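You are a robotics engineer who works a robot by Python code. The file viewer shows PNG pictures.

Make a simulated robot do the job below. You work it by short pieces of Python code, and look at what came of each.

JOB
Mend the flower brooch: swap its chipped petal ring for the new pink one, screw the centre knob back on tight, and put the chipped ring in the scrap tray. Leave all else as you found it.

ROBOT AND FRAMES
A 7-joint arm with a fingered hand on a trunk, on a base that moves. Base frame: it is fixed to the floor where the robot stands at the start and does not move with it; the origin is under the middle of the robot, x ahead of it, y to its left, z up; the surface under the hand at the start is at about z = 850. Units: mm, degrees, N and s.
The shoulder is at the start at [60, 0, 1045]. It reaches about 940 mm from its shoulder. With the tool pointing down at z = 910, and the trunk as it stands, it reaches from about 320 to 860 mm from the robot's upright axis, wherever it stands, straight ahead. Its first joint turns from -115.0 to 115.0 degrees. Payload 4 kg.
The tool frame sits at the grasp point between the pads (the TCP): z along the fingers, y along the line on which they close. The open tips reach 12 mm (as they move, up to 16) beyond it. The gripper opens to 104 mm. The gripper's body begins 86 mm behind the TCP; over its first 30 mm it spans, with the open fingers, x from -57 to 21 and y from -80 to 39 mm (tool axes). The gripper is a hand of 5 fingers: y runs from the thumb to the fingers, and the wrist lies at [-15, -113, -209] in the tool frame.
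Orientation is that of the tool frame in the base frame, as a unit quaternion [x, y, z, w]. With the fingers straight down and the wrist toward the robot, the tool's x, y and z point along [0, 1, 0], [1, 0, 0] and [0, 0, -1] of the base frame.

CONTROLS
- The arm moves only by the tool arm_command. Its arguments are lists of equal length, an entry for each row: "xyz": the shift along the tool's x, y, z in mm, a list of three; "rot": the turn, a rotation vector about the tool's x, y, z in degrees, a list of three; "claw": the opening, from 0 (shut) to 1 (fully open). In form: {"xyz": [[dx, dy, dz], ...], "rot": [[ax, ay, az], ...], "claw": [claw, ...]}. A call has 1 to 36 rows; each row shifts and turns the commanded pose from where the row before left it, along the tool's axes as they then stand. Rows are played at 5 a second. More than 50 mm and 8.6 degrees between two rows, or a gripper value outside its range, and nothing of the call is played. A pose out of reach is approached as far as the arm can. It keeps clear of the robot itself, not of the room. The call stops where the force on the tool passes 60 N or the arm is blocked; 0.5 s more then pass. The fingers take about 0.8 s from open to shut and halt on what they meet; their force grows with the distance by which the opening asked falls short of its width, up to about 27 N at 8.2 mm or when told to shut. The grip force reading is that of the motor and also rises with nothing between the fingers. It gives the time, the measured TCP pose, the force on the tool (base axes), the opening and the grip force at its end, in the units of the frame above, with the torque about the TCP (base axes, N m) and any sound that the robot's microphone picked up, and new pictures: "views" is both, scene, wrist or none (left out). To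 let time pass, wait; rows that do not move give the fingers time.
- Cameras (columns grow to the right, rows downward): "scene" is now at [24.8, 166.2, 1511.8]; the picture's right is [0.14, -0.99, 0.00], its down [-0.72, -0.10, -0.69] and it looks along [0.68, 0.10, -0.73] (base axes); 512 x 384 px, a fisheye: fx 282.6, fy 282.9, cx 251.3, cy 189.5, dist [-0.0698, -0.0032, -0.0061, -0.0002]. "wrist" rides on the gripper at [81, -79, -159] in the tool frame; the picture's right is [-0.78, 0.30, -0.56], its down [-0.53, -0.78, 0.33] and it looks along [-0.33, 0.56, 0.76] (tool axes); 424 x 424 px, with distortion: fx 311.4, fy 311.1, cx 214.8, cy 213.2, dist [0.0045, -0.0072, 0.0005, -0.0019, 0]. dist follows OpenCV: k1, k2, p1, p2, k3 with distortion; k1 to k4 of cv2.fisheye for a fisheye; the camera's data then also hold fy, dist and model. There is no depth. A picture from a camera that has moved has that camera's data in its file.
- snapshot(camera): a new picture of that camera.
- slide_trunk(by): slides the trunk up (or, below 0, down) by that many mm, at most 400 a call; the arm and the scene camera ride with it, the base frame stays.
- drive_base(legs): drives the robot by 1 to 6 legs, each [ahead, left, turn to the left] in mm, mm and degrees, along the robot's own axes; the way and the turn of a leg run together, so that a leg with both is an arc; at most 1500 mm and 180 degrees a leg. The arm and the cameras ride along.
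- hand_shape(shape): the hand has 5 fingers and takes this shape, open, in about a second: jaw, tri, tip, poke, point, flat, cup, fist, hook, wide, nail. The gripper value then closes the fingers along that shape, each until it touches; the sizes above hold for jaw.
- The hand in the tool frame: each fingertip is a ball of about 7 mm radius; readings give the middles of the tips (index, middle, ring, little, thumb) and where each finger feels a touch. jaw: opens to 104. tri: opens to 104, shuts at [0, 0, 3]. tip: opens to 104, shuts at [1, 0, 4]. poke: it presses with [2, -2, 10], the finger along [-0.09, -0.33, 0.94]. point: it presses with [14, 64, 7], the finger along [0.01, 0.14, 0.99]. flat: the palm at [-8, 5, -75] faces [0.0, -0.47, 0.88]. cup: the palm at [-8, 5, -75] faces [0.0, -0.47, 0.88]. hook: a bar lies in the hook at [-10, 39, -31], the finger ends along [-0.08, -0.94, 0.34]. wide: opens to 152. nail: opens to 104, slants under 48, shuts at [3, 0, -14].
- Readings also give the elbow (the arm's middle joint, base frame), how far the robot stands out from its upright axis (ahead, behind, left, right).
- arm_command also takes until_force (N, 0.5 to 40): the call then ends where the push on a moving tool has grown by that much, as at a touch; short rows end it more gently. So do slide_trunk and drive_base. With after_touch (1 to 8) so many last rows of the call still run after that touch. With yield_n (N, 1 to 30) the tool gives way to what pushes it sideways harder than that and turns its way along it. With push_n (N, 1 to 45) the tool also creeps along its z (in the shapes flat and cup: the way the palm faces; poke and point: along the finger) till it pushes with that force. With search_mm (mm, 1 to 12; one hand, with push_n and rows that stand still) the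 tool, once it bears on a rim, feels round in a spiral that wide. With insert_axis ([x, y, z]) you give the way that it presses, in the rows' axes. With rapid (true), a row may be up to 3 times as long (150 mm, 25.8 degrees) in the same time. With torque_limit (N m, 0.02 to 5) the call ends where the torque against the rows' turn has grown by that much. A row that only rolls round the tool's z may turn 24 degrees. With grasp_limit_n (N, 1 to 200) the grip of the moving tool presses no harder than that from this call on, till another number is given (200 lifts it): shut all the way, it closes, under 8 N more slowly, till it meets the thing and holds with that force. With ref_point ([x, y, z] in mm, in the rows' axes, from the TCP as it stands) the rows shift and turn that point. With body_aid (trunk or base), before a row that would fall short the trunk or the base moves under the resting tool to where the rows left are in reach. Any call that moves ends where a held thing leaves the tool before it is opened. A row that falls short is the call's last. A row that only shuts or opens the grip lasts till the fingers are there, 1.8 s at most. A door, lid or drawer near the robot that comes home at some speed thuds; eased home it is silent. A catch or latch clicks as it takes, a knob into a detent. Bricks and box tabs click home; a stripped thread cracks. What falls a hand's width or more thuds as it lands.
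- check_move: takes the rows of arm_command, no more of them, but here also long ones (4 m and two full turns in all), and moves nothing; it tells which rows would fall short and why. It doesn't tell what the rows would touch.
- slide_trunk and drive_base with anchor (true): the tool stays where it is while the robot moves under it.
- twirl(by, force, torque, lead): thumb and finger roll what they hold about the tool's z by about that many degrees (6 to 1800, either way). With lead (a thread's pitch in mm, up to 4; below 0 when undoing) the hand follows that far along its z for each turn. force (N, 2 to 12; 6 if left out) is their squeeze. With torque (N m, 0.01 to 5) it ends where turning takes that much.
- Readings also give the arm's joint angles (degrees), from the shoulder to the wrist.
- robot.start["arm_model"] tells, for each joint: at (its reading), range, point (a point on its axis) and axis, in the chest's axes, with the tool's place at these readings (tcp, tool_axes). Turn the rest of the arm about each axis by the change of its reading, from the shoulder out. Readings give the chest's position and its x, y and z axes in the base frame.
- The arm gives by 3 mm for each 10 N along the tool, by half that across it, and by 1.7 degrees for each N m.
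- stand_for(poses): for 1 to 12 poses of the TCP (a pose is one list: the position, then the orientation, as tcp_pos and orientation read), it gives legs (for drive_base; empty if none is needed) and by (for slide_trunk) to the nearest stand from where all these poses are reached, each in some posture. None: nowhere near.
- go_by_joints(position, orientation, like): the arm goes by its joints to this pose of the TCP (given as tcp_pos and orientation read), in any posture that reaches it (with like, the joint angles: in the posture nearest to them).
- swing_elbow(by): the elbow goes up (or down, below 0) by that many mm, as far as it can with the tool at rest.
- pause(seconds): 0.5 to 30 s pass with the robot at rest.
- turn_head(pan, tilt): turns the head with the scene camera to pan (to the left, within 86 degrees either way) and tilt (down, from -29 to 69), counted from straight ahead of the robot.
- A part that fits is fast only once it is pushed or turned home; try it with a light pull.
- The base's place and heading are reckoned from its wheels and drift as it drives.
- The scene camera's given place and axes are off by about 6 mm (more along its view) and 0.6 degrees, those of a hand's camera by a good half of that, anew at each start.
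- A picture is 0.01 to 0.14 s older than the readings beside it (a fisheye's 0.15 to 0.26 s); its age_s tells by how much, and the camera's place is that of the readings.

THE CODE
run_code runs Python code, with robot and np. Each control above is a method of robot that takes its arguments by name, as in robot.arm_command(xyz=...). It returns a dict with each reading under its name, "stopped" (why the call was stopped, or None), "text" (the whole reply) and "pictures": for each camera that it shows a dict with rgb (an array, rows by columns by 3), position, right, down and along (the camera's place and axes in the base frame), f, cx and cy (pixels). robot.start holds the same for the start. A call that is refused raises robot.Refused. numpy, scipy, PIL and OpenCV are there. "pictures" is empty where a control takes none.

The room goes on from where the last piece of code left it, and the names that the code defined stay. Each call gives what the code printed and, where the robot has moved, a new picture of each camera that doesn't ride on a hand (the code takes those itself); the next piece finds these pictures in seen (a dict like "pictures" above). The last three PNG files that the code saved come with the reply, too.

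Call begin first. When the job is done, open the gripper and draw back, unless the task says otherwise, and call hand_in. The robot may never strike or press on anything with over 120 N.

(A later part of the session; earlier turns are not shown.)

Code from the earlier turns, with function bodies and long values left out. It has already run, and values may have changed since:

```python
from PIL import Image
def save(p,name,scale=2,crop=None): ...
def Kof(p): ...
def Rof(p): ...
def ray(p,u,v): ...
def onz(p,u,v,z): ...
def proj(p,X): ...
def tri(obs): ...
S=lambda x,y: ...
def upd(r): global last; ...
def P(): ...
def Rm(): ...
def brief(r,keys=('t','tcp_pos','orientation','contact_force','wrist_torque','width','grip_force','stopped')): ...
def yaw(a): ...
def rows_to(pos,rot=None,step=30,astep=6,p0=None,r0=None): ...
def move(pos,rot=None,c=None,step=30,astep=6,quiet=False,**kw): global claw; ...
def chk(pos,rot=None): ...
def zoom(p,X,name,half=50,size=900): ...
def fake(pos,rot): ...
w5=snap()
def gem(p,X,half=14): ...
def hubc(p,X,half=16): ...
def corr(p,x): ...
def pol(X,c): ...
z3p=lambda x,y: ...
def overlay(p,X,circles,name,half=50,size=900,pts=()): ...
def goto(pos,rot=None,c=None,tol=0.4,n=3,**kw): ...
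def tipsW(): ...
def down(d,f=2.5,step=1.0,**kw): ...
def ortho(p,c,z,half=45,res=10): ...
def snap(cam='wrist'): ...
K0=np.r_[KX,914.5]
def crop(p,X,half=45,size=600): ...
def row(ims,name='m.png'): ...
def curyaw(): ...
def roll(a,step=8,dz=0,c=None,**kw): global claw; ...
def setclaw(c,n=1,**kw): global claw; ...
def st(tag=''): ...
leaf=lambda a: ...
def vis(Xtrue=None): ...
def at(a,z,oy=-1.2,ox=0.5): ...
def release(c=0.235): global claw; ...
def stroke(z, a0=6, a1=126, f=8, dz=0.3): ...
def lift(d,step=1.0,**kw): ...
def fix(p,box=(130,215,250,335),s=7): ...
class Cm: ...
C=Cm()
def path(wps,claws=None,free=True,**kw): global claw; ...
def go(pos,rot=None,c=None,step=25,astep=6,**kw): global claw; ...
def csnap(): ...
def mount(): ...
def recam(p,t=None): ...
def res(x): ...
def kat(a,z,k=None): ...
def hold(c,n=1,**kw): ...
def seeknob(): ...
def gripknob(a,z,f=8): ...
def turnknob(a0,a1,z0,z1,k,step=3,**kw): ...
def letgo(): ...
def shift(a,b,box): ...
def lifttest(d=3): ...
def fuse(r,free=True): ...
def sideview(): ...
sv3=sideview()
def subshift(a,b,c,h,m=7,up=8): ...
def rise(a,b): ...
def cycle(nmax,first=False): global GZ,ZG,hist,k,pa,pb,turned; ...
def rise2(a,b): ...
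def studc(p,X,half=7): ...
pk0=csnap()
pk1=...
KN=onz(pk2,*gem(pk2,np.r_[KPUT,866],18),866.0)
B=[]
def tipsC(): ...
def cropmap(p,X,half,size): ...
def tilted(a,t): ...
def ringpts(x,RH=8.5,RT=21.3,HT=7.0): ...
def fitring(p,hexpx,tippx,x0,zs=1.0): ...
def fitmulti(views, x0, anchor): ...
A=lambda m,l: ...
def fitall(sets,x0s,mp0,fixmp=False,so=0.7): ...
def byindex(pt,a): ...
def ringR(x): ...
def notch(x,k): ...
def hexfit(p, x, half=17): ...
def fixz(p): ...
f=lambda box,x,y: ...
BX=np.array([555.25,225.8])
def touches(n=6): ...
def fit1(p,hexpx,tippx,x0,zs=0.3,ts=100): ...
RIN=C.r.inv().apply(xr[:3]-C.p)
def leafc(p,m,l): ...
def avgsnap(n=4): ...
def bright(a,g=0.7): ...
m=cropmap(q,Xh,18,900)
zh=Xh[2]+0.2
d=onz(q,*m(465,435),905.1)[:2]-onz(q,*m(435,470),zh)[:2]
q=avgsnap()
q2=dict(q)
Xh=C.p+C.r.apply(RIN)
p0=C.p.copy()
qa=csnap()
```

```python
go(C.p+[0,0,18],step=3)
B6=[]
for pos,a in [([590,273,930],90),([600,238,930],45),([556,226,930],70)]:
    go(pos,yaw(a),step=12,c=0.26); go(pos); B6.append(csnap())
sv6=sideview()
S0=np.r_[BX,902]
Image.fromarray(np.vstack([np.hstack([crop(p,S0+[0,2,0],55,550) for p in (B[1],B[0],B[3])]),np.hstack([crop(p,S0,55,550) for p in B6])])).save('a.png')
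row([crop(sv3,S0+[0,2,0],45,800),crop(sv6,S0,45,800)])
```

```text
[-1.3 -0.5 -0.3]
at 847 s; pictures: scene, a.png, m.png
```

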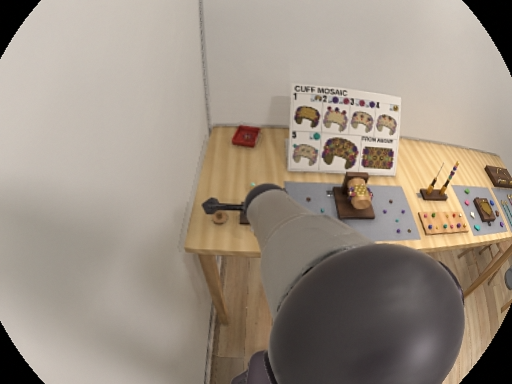

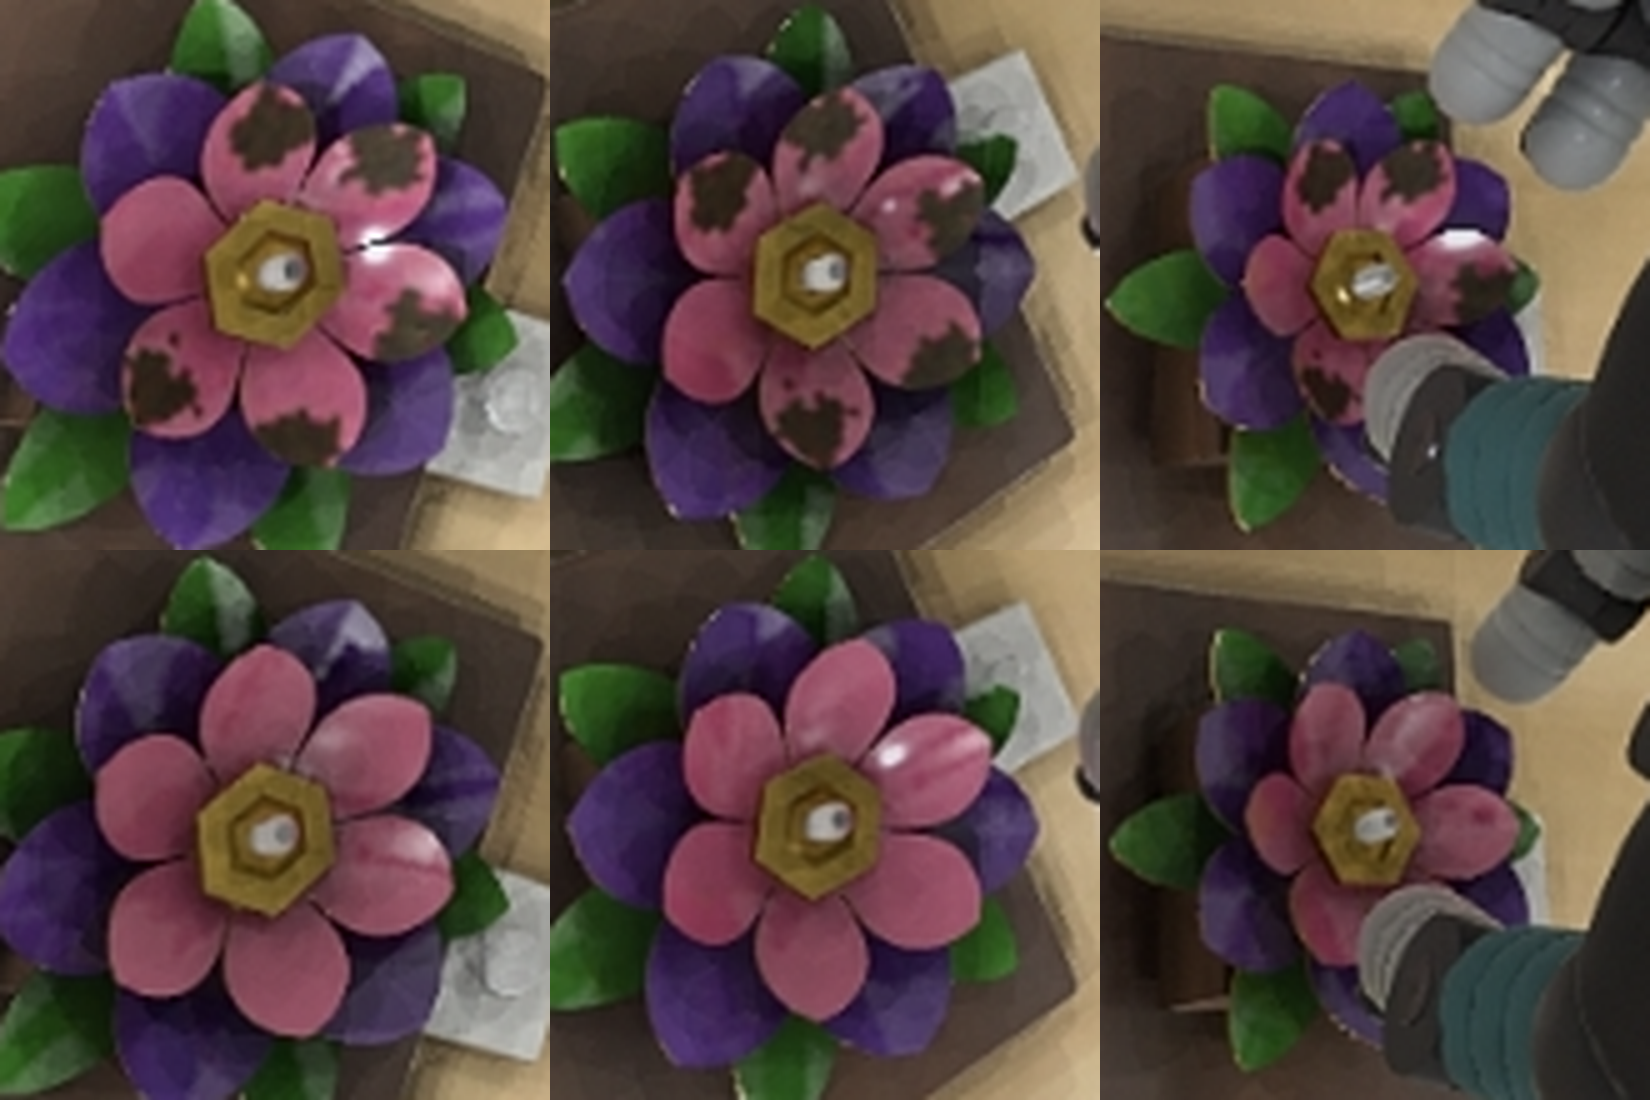

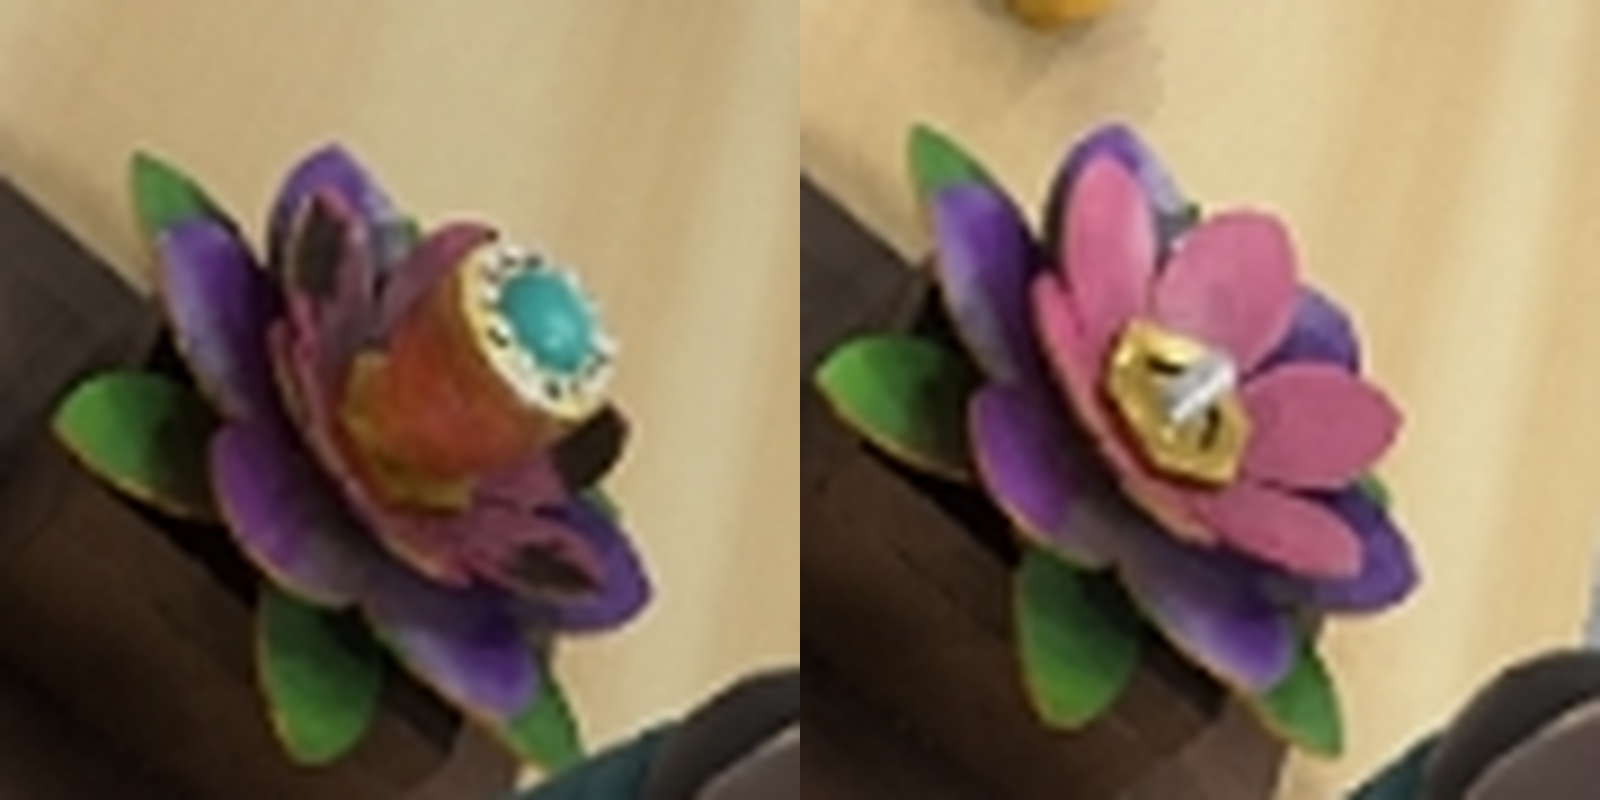

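```python
go([520,220,975],yaw(50),step=20)
r=upd(robot.hand_shape(shape='tri')); claw=1.0; hold(0.26,1,grasp_limit_n=8)
KT=np.array([662.9,249.6])
go(kat(50,960,KT),step=20); go(kat(50,900,KT),step=12); go(kat(50,890,KT),step=4); go(kat(50,884,KT),step=3)
p=csnap(); g=onz(p,*gem(p,np.r_[KT,866],18),866.0); print(g,C.e)
KT=g[:2]
r=go(kat(50,867.8,KT),step=1.5,until_force=3); st()
pa=csnap(); print(gem(pa,np.r_[KT,866],18),'when put down',gem(pk1,np.r_[KN[:2],866],18))
row([fix(pk1),fix(pa)])
```

```text
[660.78 249.35 866.  ] [0.76 1.35 0.7 ]
 t 862.1 p [659.2 248.9 866.2] yaw 49.9 F [-0.2, -0.3, 0.2] T [-0.02, -0.01, -0.01] w 28.7 g 0.0 tips [8.5, 21.1, 4.4] [0.1, -22.3, 3.7] touch []  
(208.99339933993397, 269.33663366336634) when put down (205.69457364341082, 270.477519379845)
at 862 s; pictures: scene, m.png
```

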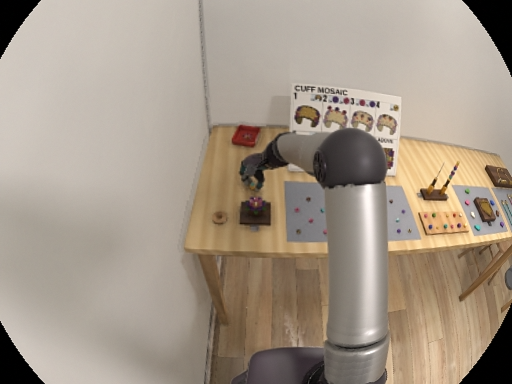

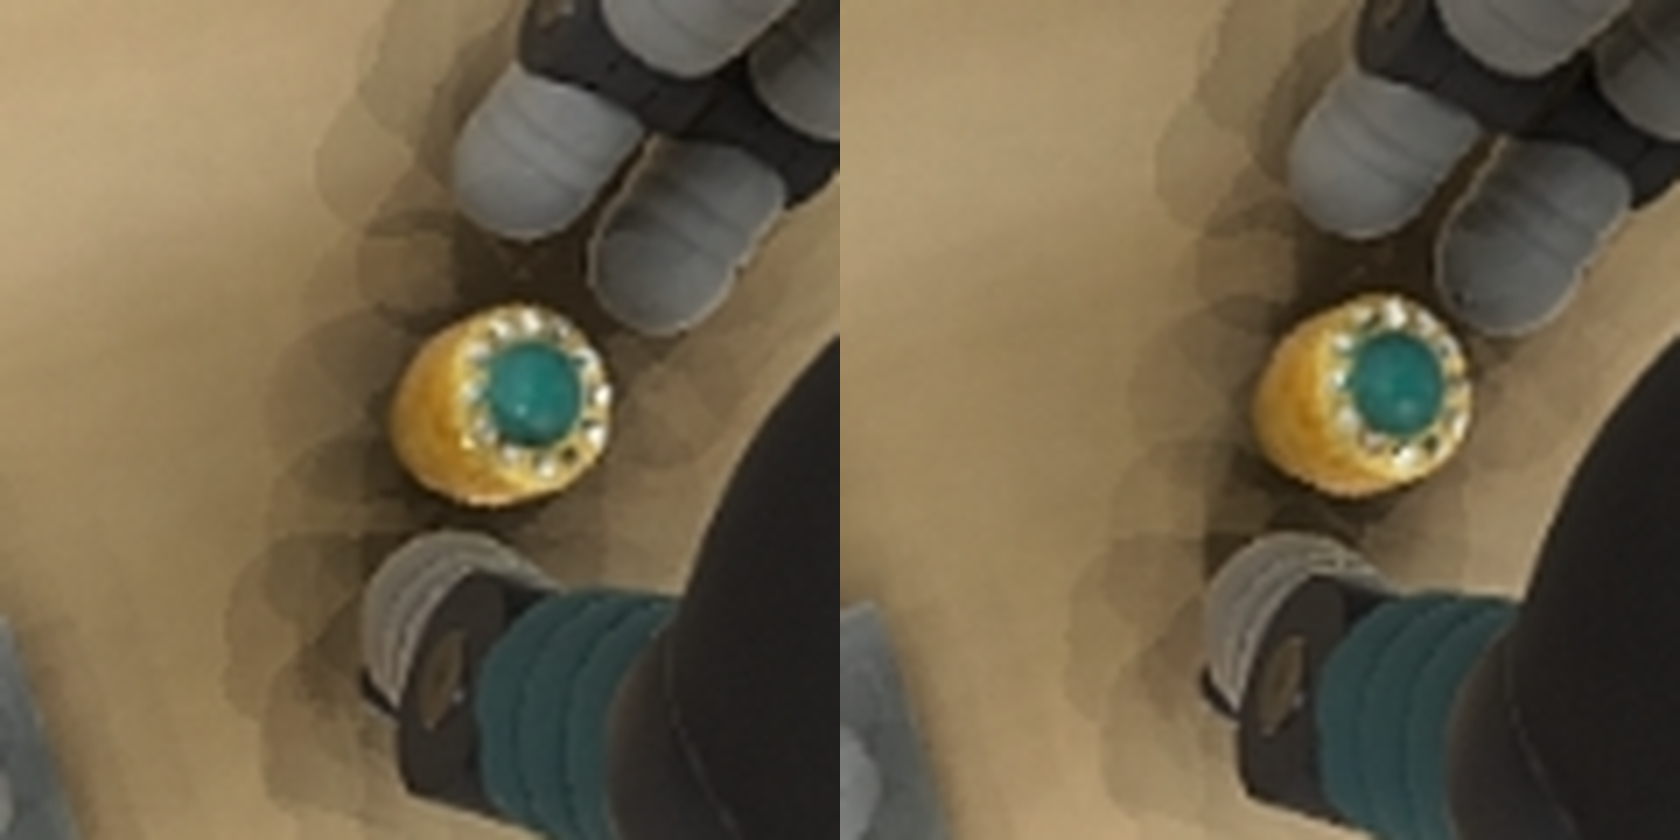

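```python
ref=gem(pk1,np.r_[KN[:2],866],18)
d=onz(pa,*gem(pa,np.r_[KT,866],18),866)-onz(pa,*ref,866); print(d)
go(C.p+[d[0]*0.85,d[1]*0.85,0.3],step=0.7); pa=csnap(); print(gem(pa,np.r_[KT,866],18),ref)
hold(0.0,3,grasp_limit_n=8); st('shut'); pb=csnap()
r=go(C.p+[0,0,12],step=2,free=False); st('up'); pc=csnap(); print(gem(pc,C.p-[0,0,2],18), gem(pk0,np.r_[KN[:2],866],18))
row([fix(q,(170,235,250,315),7) for q in (pk0,pb,pc)])
```

```text
[2.65 0.18 0.  ]
(206.23676012461058, 270.16043613707166) (205.69457364341082, 270.477519379845)
shut t 865.0 p [661.  248.4 867.4] yaw 49.9 F [-0.6, -0.3, 0.1] T [0.0, 0.01, 0.01] w 9.7 g 5.8 tips [9.0, 9.7, 3.8] [-0.4, -13.9, 3.5] touch [[5.0, 6.8, 4.1], [-4.6, 6.9, 4.3], [1.1, -8.1, 2.4]]  
up t 866.7 p [660.3 249.5 879.7] yaw 49.9 F [0.1, 0.2, -0.2] T [0.01, -0.01, -0.03] w 8.3 g 6.1 tips [9.1, 10.8, 3.9] [0.2, -13.2, 2.8] touch [[5.0, 6.4, 3.8], [-5.1, 6.7, 4.5], [0.7, -8.2, 3.4]]  
(206.04417670682727, 270.1606425702811) (206.31666666666666, 270.06666666666666)
at 867 s; pictures: scene, m.png
```

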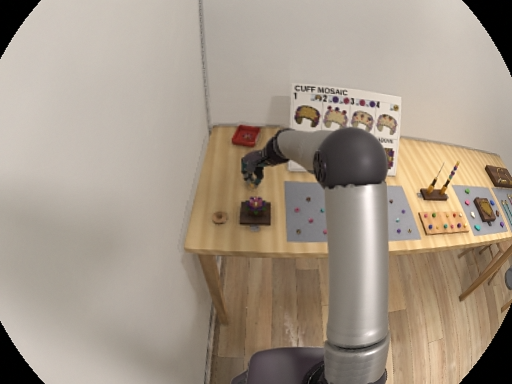

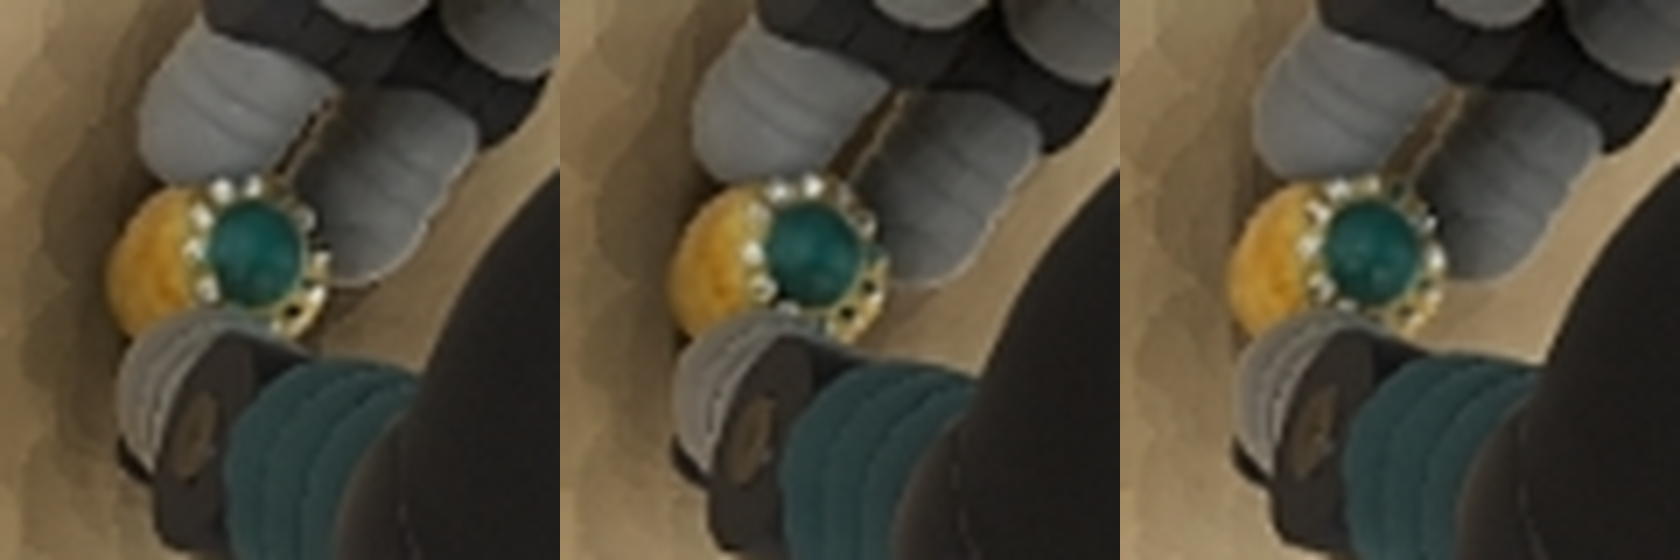

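```python
pk=csnap(); o,dd=ray(pk,*gem(pk,C.p-[0,0,2],18)); 
for tz in (0.5,1.7,3): 
    oo=C.r.inv().apply(o-C.p); d2=C.r.inv().apply(dd); print(tz,oo+d2*(tz-oo[2])/d2[2])
GO=np.array([-0.2,0.4,0]); KX=BX.copy()
go(np.r_[C.p[:2],950],step=10); go(kat(60,950),yaw(60),step=15)
V=[]
for a in (60,105,150):
    go(kat(a,948),yaw(a),astep=5); go(kat(a,945)); go(kat(a,942)); q=csnap(); V.append(q); print(C.e,onz(q,*hubc(q,np.r_[BX,898.7],14),898.7))
row([crop(q,np.r_[BX,910],40,600) for q in V])
```

```text
0.5 [0.96 0.25 0.5 ]
1.7 [0.37 0.83 1.7 ]
3 [-0.26  1.46  3.  ]
[ 0.62 -0.15 -0.8 ] [555.01 225.51 898.7 ]
[-2.06  0.74 -0.3 ] [555.78 225.14 898.7 ]
[1.7  0.47 0.4 ] [555.68 225.05 898.7 ]
at 880 s; pictures: scene, m.png
```

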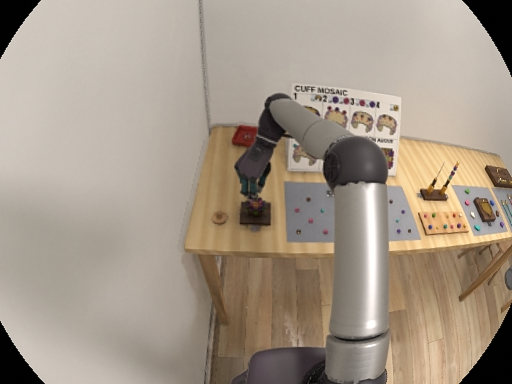

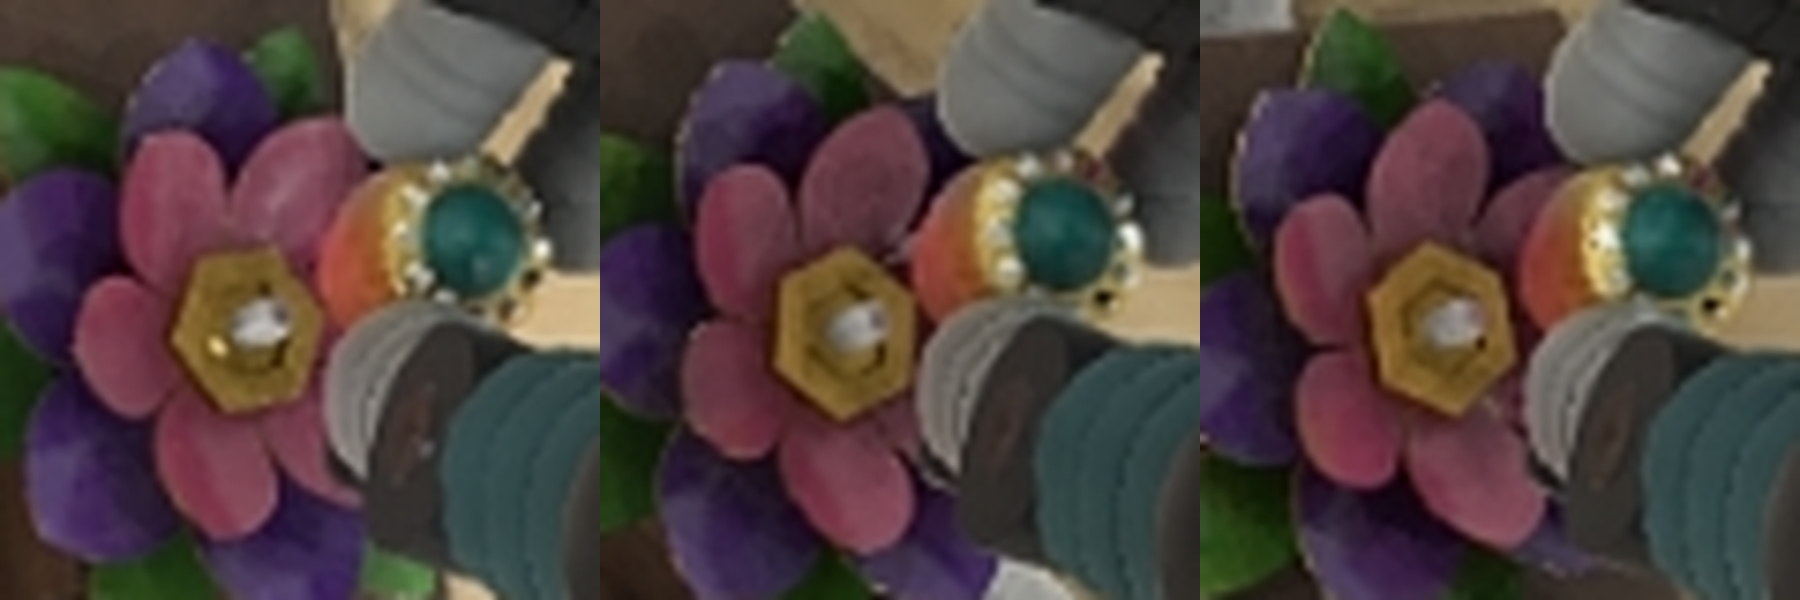

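```python
GO=np.array([0.2,0.6,0]); k=np.array([555.65,225.1])
go(kat(150,936,k),step=2,free=False); q=csnap()
print('hub',onz(q,*hubc(q,np.r_[BX,898.7],13),898.7))
m=cropmap(q,np.r_[BX,905],50,900); row([crop(q,np.r_[BX,905],50,900)],'a.png')
go(kat(150,926,k),step=1.5,free=False); q2=csnap(); st()
m2=cropmap(q2,np.r_[BX,905],55,990); row([crop(q2,np.r_[BX,905],55,990)])
```

```text
hub [557.95 225.66 898.7 ]
 t 883.6 p [556.1 226.1 925.6] yaw 150.2 F [-0.6, -0.7, -0.8] T [0.02, -0.01, 0.03] w 7.3 g 5.9 tips [10.1, 11.2, 3.3] [0.1, -12.9, 2.7] touch [[6.6, 7.1, 4.1], [-4.4, 6.4, 4.1], [0.9, -7.8, 2.8]]
at 884 s; pictures: scene, a.png, m.png
```

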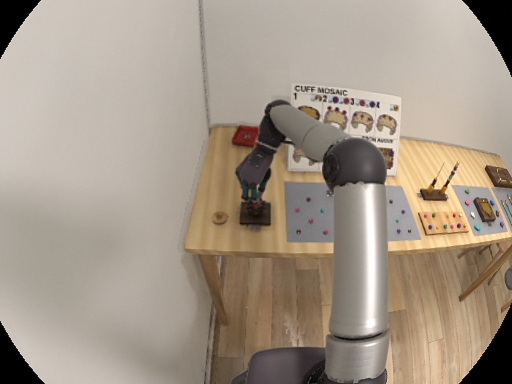

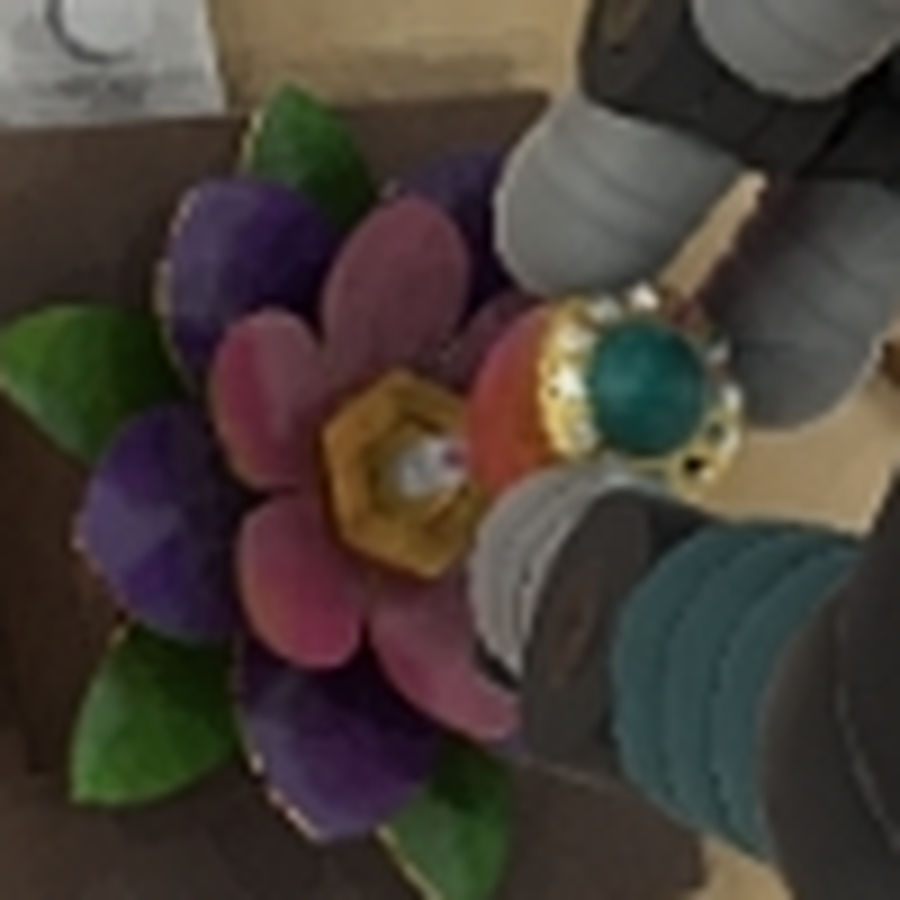

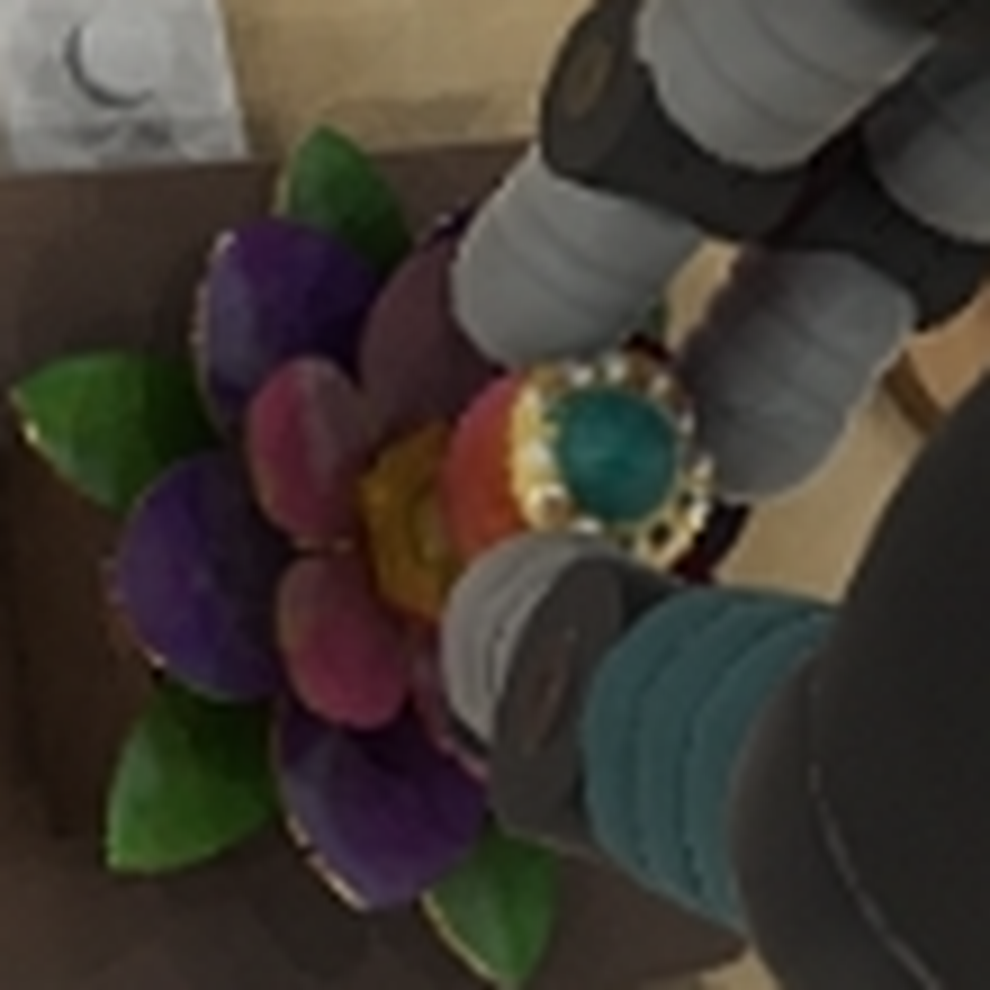

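```python
print('stud',onz(q,*m(452,459),905.1),leafc(q,m,[(290,82),(76,798)]))
L=leafc(q2,m2,[(325,125),(12,395),(112,868),(515,988)]); print(L,L.mean(0))
print('knob axis',onz(q2,*gem(q2,C.p-[0,0,2],18),C.p[2]-1.7), 'k',k)
```

```text
stud [555.58 225.16 905.1 ] [[555.49 225.74]
 [555.39 224.79]]
[[555.87 226.42]
 [556.04 225.28]
 [556.1  225.41]
 [556.02 225.09]] [556.01 225.55]
knob axis [555.09 224.32 924.3 ] k [555.65 225.1 ]
at 884 s; pictures: none, as the robot has not moved
```

```python
GO=np.array([0.9,0.6,0]); k=np.array([555.9,225.4])
go(kat(150,925,k),step=0.4,free=False)
Cp=C.p.copy(); Cr=C.r
r=go(kat(150,917.5,k),step=0.3,free=False,until_force=2.0); st(); print(r['stopped'])
if r['stopped']:
    z=P()[2]; C.r=Cr; C.p=np.r_[Cp[:2],z]
q=csnap(); row([fix(q)])
r=hold(0.0,4); print([l for l in r['text'].split('\n') if 'mean' in l],P())
```

```text
t 889.9 p [556.4 225.6 919.2] yaw 150.2 F [0.0, 0.9, 0.6] T [0.02, 0.02, 0.0] w 9.0 g 6.4 tips [9.3, 10.5, 3.5] [0.1, -12.9, 2.7] touch [[6.7, 7.2, 3.9], [-4.2, 7.3, 6.0], [1.3, -7.5, 3.5]] stopped in row 24: the force on the tool changed by as much as was asked; the commanded pose now lies on the row's line, as far along as the tool got 
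stopped in row 24: the force on the tool changed by as much as was asked; the commanded pose now lies on the row's line, as far along as the tool got
['mean force: [-0.06, 0.2, -0.14]'] [556.4 225.5 919.2]
at 891 s; pictures: scene, m.png
```

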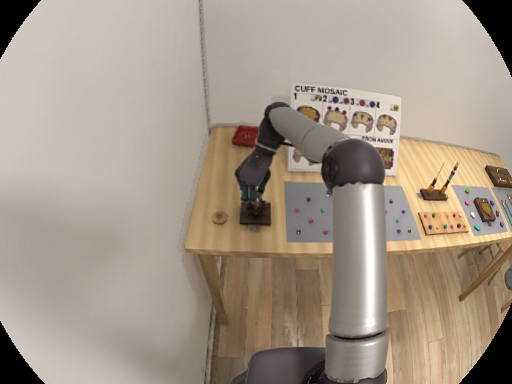

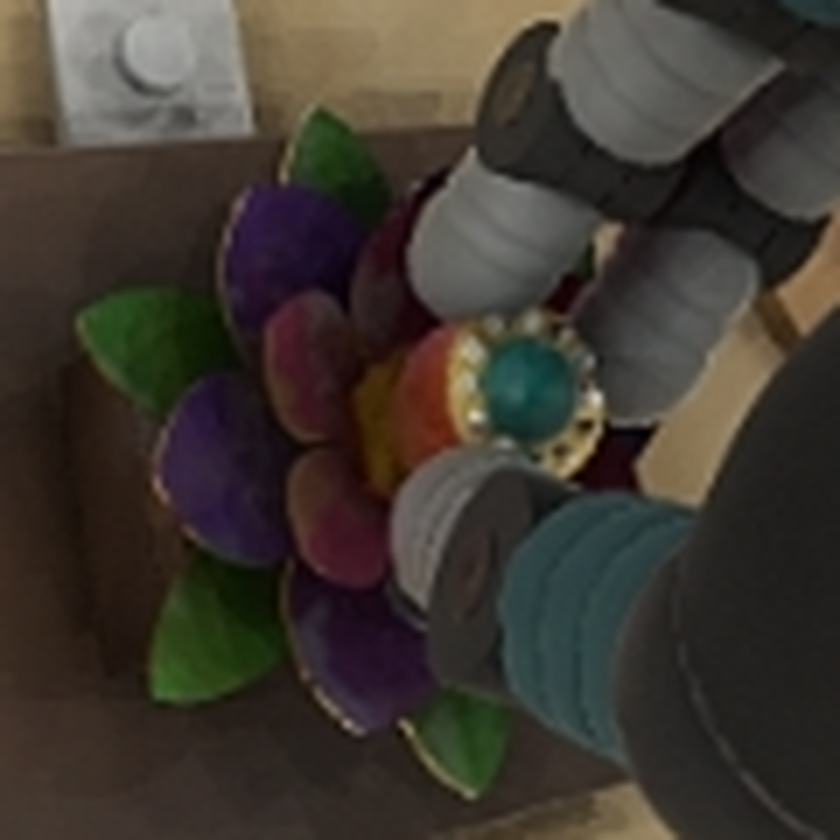

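```python
z0=C.p[2]
k=C.p[:2]+C.r.apply(GO)[:2]
r=turnknob(150,42,z0,z0-0.25,k,push_n=2.0); st('turned'); print(r['text'][-400:])
zs=[]
pa=csnap()
row([fix(pa)])
```

```text
turned t 898.5 p [555.9 224.9 918. ] yaw 42.5 F [-1.0, -1.2, 2.5] T [0.0, 0.02, 0.02] w 10.3 g 8.3 tips [8.6, 9.5, 5.0] [-0.2, -12.7, 1.9] touch [[7.0, 6.4, 4.8], [-5.3, 6.6, 2.3], [1.0, -6.6, 2.8]]  
[-18.1, 29.3, 0.2, 100.1, 42.1, 21.3, -60.0]
elbow: [227.7, 54.1, 1348.9]
joints allow a turn about the tool's z of: [180.0, -160.0]
trunk travel left (down, up): [-626.0, 364.0]
robot x, y, heading: [1.0, 3.0, 0.0]
stands out: [613.0, 276.0, 276.0, 276.0]
chest position: [2.7, 1.3, 1045.3]
chest axes: [[1.0, -0.001, -0.0011], [0.001, 1.0, -0.001], [0.0011, 0.001, 1.0]]
head pan, tilt: [8.1, 46.4]
at 898 s; pictures: scene, m.png
```

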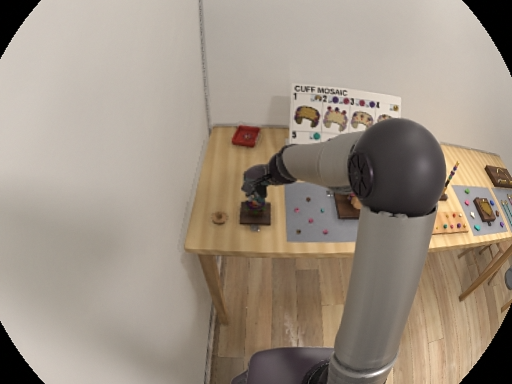

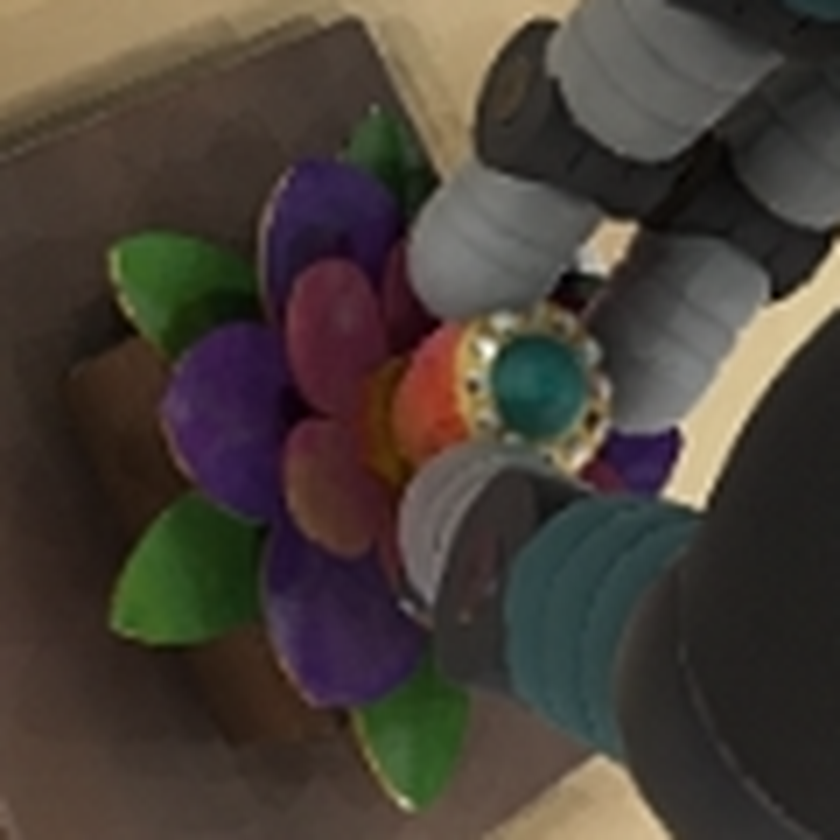

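```python
C.p[2]=917.5
go(C.p+[0,0,3.5],step=1,free=False); st(); pb=csnap(); print(shift(pa,pb,(160,255,186,305)),'stand',shift(pa,pb,(140,215,190,240)))
row([fix(pa),fix(pb)])
go(C.p-[0,0,3.0],step=1,free=False); st()
```

```text
t 899.8 p [557.  227.4 919.6] yaw 42.5 F [0.5, 0.3, -1.1] T [-0.03, 0.02, 0.01] w 8.2 g 8.0 tips [9.6, 11.2, 4.1] [-0.5, -13.1, 3.2] touch [[5.7, 7.7, 3.4], [-5.0, 7.4, 3.6], [1.6, -6.9, 2.8]]  
(-0.75, 0.75, 0.93) stand (-1.75, 1.75, 0.99)
 t 900.4 p [556.4 226.9 919.2] yaw 42.5 F [-0.2, 0.1, 1.1] T [-0.02, 0.03, -0.02] w 8.1 g 8.6 tips [9.6, 11.2, 4.1] [-0.5, -13.1, 3.2] touch [[5.9, 8.3, 4.2], [-5.4, 7.1, 4.0], [1.5, -6.4, 2.6]]
at 900 s; pictures: scene, m.png
```

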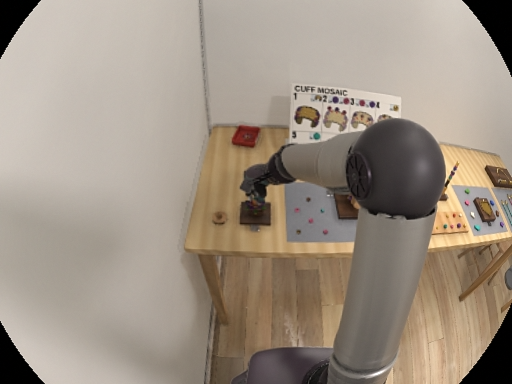

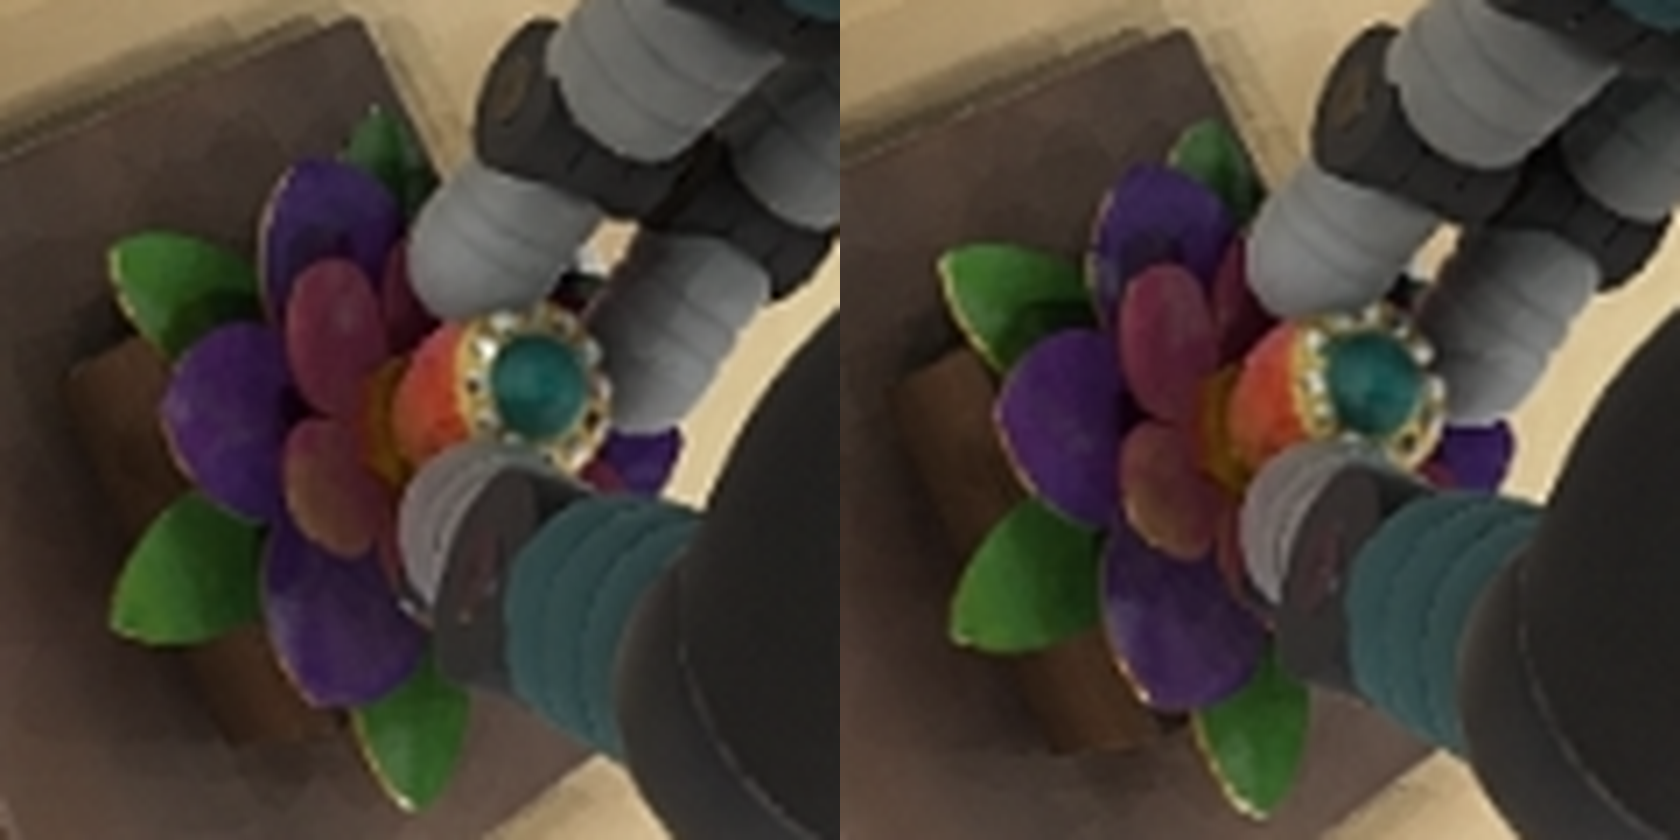

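```python
GO=np.array([-0.3,0.7,0]); KX=np.array([555.7,225.4]); GZ=917.6; ZG=919.6
screwed=108
def tighten(n,lim=0.1,f=8,push=False):
    global screwed,GZ,ZG,k,hist,pend
    hist=[]
    for i in range(n):
        letgo()
        go(kat(100,932),yaw(100),astep=8); go(kat(150,931),yaw(150),astep=8)
        k,p0=gripknob(150,ZG,f); hist.append(p0)
        r=turnknob(150,42,ZG,ZG-0.35,k,torque_limit=lim); st('turned'); pend=csnap()
        screwed+=150-curyaw(); GZ=max(GZ-0.24,914.6); ZG=max(ZG-0.15,918.2); print('== total',round(screwed))
        if r['stopped']: break
    row([fix(q,s=4) for q in hist[-4:]],'a.png'); row([fix(pend)])
tighten(4)
```

```text
knob seen at [556.45 225.  ]
  low [556.22 224.91] read-cmd [0.12 0.09 0.4 ]
shut t 912.0 p [556.6 224.6 920.3] yaw 150.1 F [-0.3, -0.9, 1.7] T [0.01, -0.02, 0.03] w 7.6 g 5.7 tips [10.1, 11.6, 4.2] [-0.1, -12.6, 3.4] touch [[4.4, 7.4, 3.7], [-6.8, 7.0, 5.0], [-0.1, -7.2, 4.1]]  
turned t 919.9 p [557.8 223.8 921.1] yaw 42.1 F [0.0, 0.8, 0.3] T [-0.04, -0.01, -0.01] w 8.5 g 5.6 tips [9.4, 9.8, 4.1] [-0.1, -12.6, 3.4] touch [[4.6, 7.2, 4.0], [-4.6, 7.4, 3.8], [-0.2, -8.4, 4.3]]  
== total 216
knob seen at [555.76 225.47]
  low [555.19 224.6 ] read-cmd [ 0.3  -0.24  0.15]
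shut t 931.0 p [556.5 224.8 919.7] yaw 150.1 F [0.1, 0.0, -0.1] T [-0.01, 0.01, 0.03] w 8.4 g 6.1 tips [9.3, 11.8, 4.1] [0.0, -12.2, 2.2] touch [[6.4, 6.7, 4.5], [-4.9, 8.4, 3.8], [1.7, -7.0, 4.2]]  
turned t 938.9 p [556.4 225.1 919.1] yaw 42.1 F [-0.8, -0.8, 1.4] T [-0.04, 0.04, -0.01] w 8.9 g 7.8 tips [8.7, 11.8, 3.4] [-0.1, -13.3, 3.9] touch [[6.7, 6.8, 2.6], [-4.2, 7.8, 4.7], [1.8, -7.0, 2.2]]  
== total 324
knob seen at [554.81 225.88]
  low [554.66 224.46] read-cmd [1.47 1.37 1.5 ]
shut t 949.8 p [556.9 226.6 920.6] yaw 150.0 F [0.2, 0.2, 0.8] T [0.0, 0.02, 0.02] w 9.2 g 5.5 tips [9.2, 11.6, 4.6] [0.1, -12.1, 3.7] touch [[4.9, 8.0, 3.7], [-4.5, 7.9, 3.9], [0.8, -7.3, 4.0]]  
turned t 957.6 p [556.2 225.6 920.9] yaw 42.1 F [-0.7, 0.1, 0.7] T [0.01, -0.01, 0.0] w 8.0 g 5.5 tips [9.2, 11.6, 4.6] [0.4, -12.7, 3.4] touch [[5.0, 8.0, 4.6], [-6.3, 6.6, 4.6], [-1.6, -6.9, 4.1]]  
== total 432
knob seen at [554.69 224.8 ]
  low [554.85 224.83] read-cmd [ 1.35 -0.27  0.15]
shut t 969.1 p [557.1 223.7 919.6] yaw 150.1 F [0.3, -0.3, 0.8] T [0.01, 0.0, 0.02] w 6.6 g 6.4 tips [8.7, 10.7, 3.9] [0.3, -11.0, 3.1] touch [[4.9, 6.6, 3.5], [-6.8, 7.1, 4.5], [0.2, -6.0, 3.5]]  
turned t 977.0 p [555.7 223.2 919.8] yaw 42.1 F [-1.8, 0.7, 0.5] T [0.02, 0.02, -0.01] w 6.5 g 8.2 tips [8.7, 10.7, 3.9] [0.3, -11.0, 3.1] touch [[5.9, 6.9, 3.7], [-5.6, 7.7, 4.3], [0.3, -5.8, 4.8]]  
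== total 540
at 977 s; pictures: scene, a.png, m.png
```

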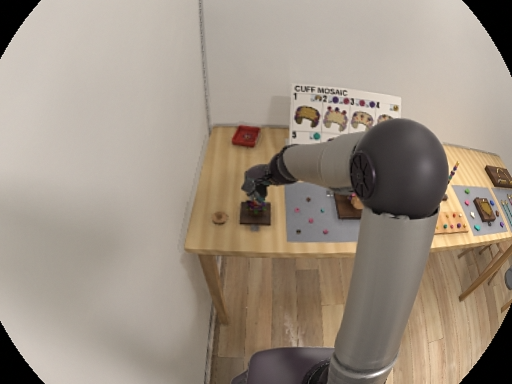

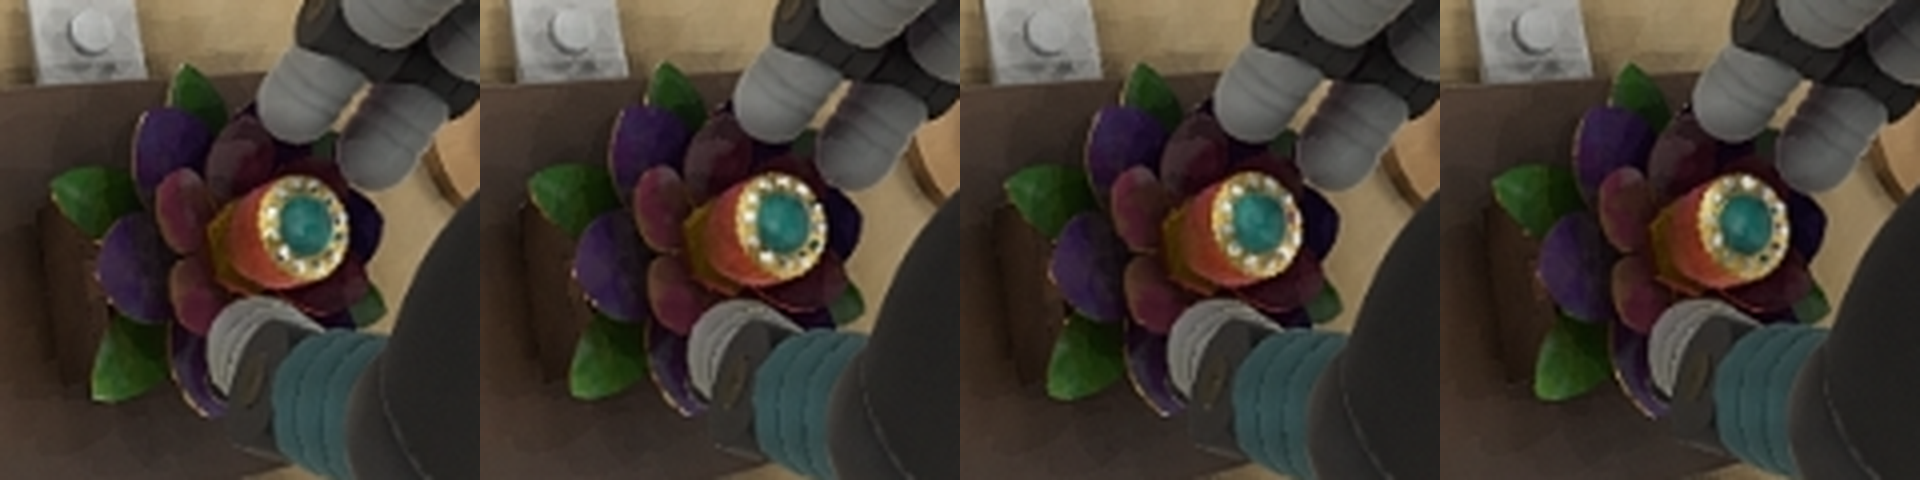

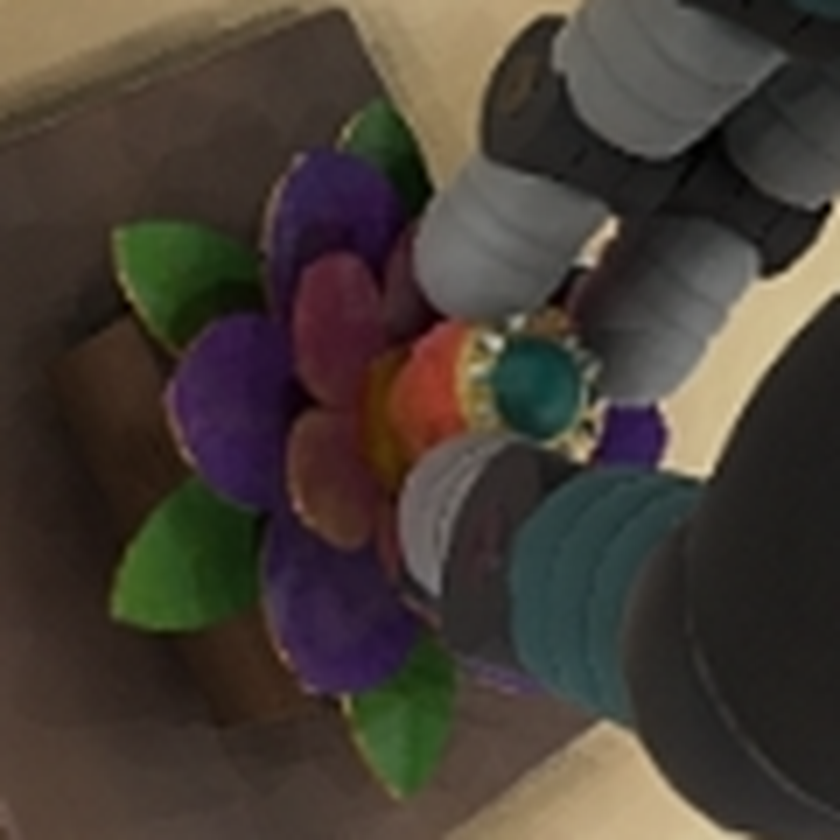

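```python
letgo(); sv7=sideview()
def knobh(p):
    # gem height above the plane of the leaves/purple petals, from a side view: compare with the start picture
    return gem(p,np.r_[KX,916],16)
row([crop(w5,K0-[0,0,13],36,600),crop(sv3,K0-[0,0,10],36,600),crop(sv7,np.r_[KX,904.5],36,600)])
def rise3(a,b):
    ga=np.array(gem(a,K0,18)); gb=np.array(gem(b,K0,18)); up=proj(b,K0+[0,0,1])[0]-proj(b,K0)[0]
    sp=[subshift(a,b,ga+d,7,m=10) for d in ([-26,20],[-33,-4],[-6,38],[-22,42])]
    print([ (s[0],s[1]) for s in sp]); d=gb-ga-np.mean([s[0] for s in sp],0); print('rise',d@up/(up@up))
rise3(w5,sv3); rise3(w5,sv7); rise3(sv3,sv7)
```

```text
[ 1.4 -0.3  0.6]
[(array([5.25, 0.88]), 0.96), (array([3.25, 0.62]), 0.83), (array([6.  , 0.12]), 0.95), (array([7.25, 2.25]), 0.97)]
rise 1.3691380327334086
[(array([4.  , 0.25]), 0.97), (array([3.62, 0.88]), 0.87), (array([4.12, 0.5 ]), 0.96), (array([4.75, 1.5 ]), 0.98)]
rise 1.751908290133254
[(array([-1.38, -0.75]), 0.97), (array([ 0.12, -0.12]), 0.78), (array([-2.12,  0.12]), 0.96), (array([-2.38, -0.62]), 0.98)]
rise 0.3749048319166905
at 987 s; pictures: scene, m.png
```

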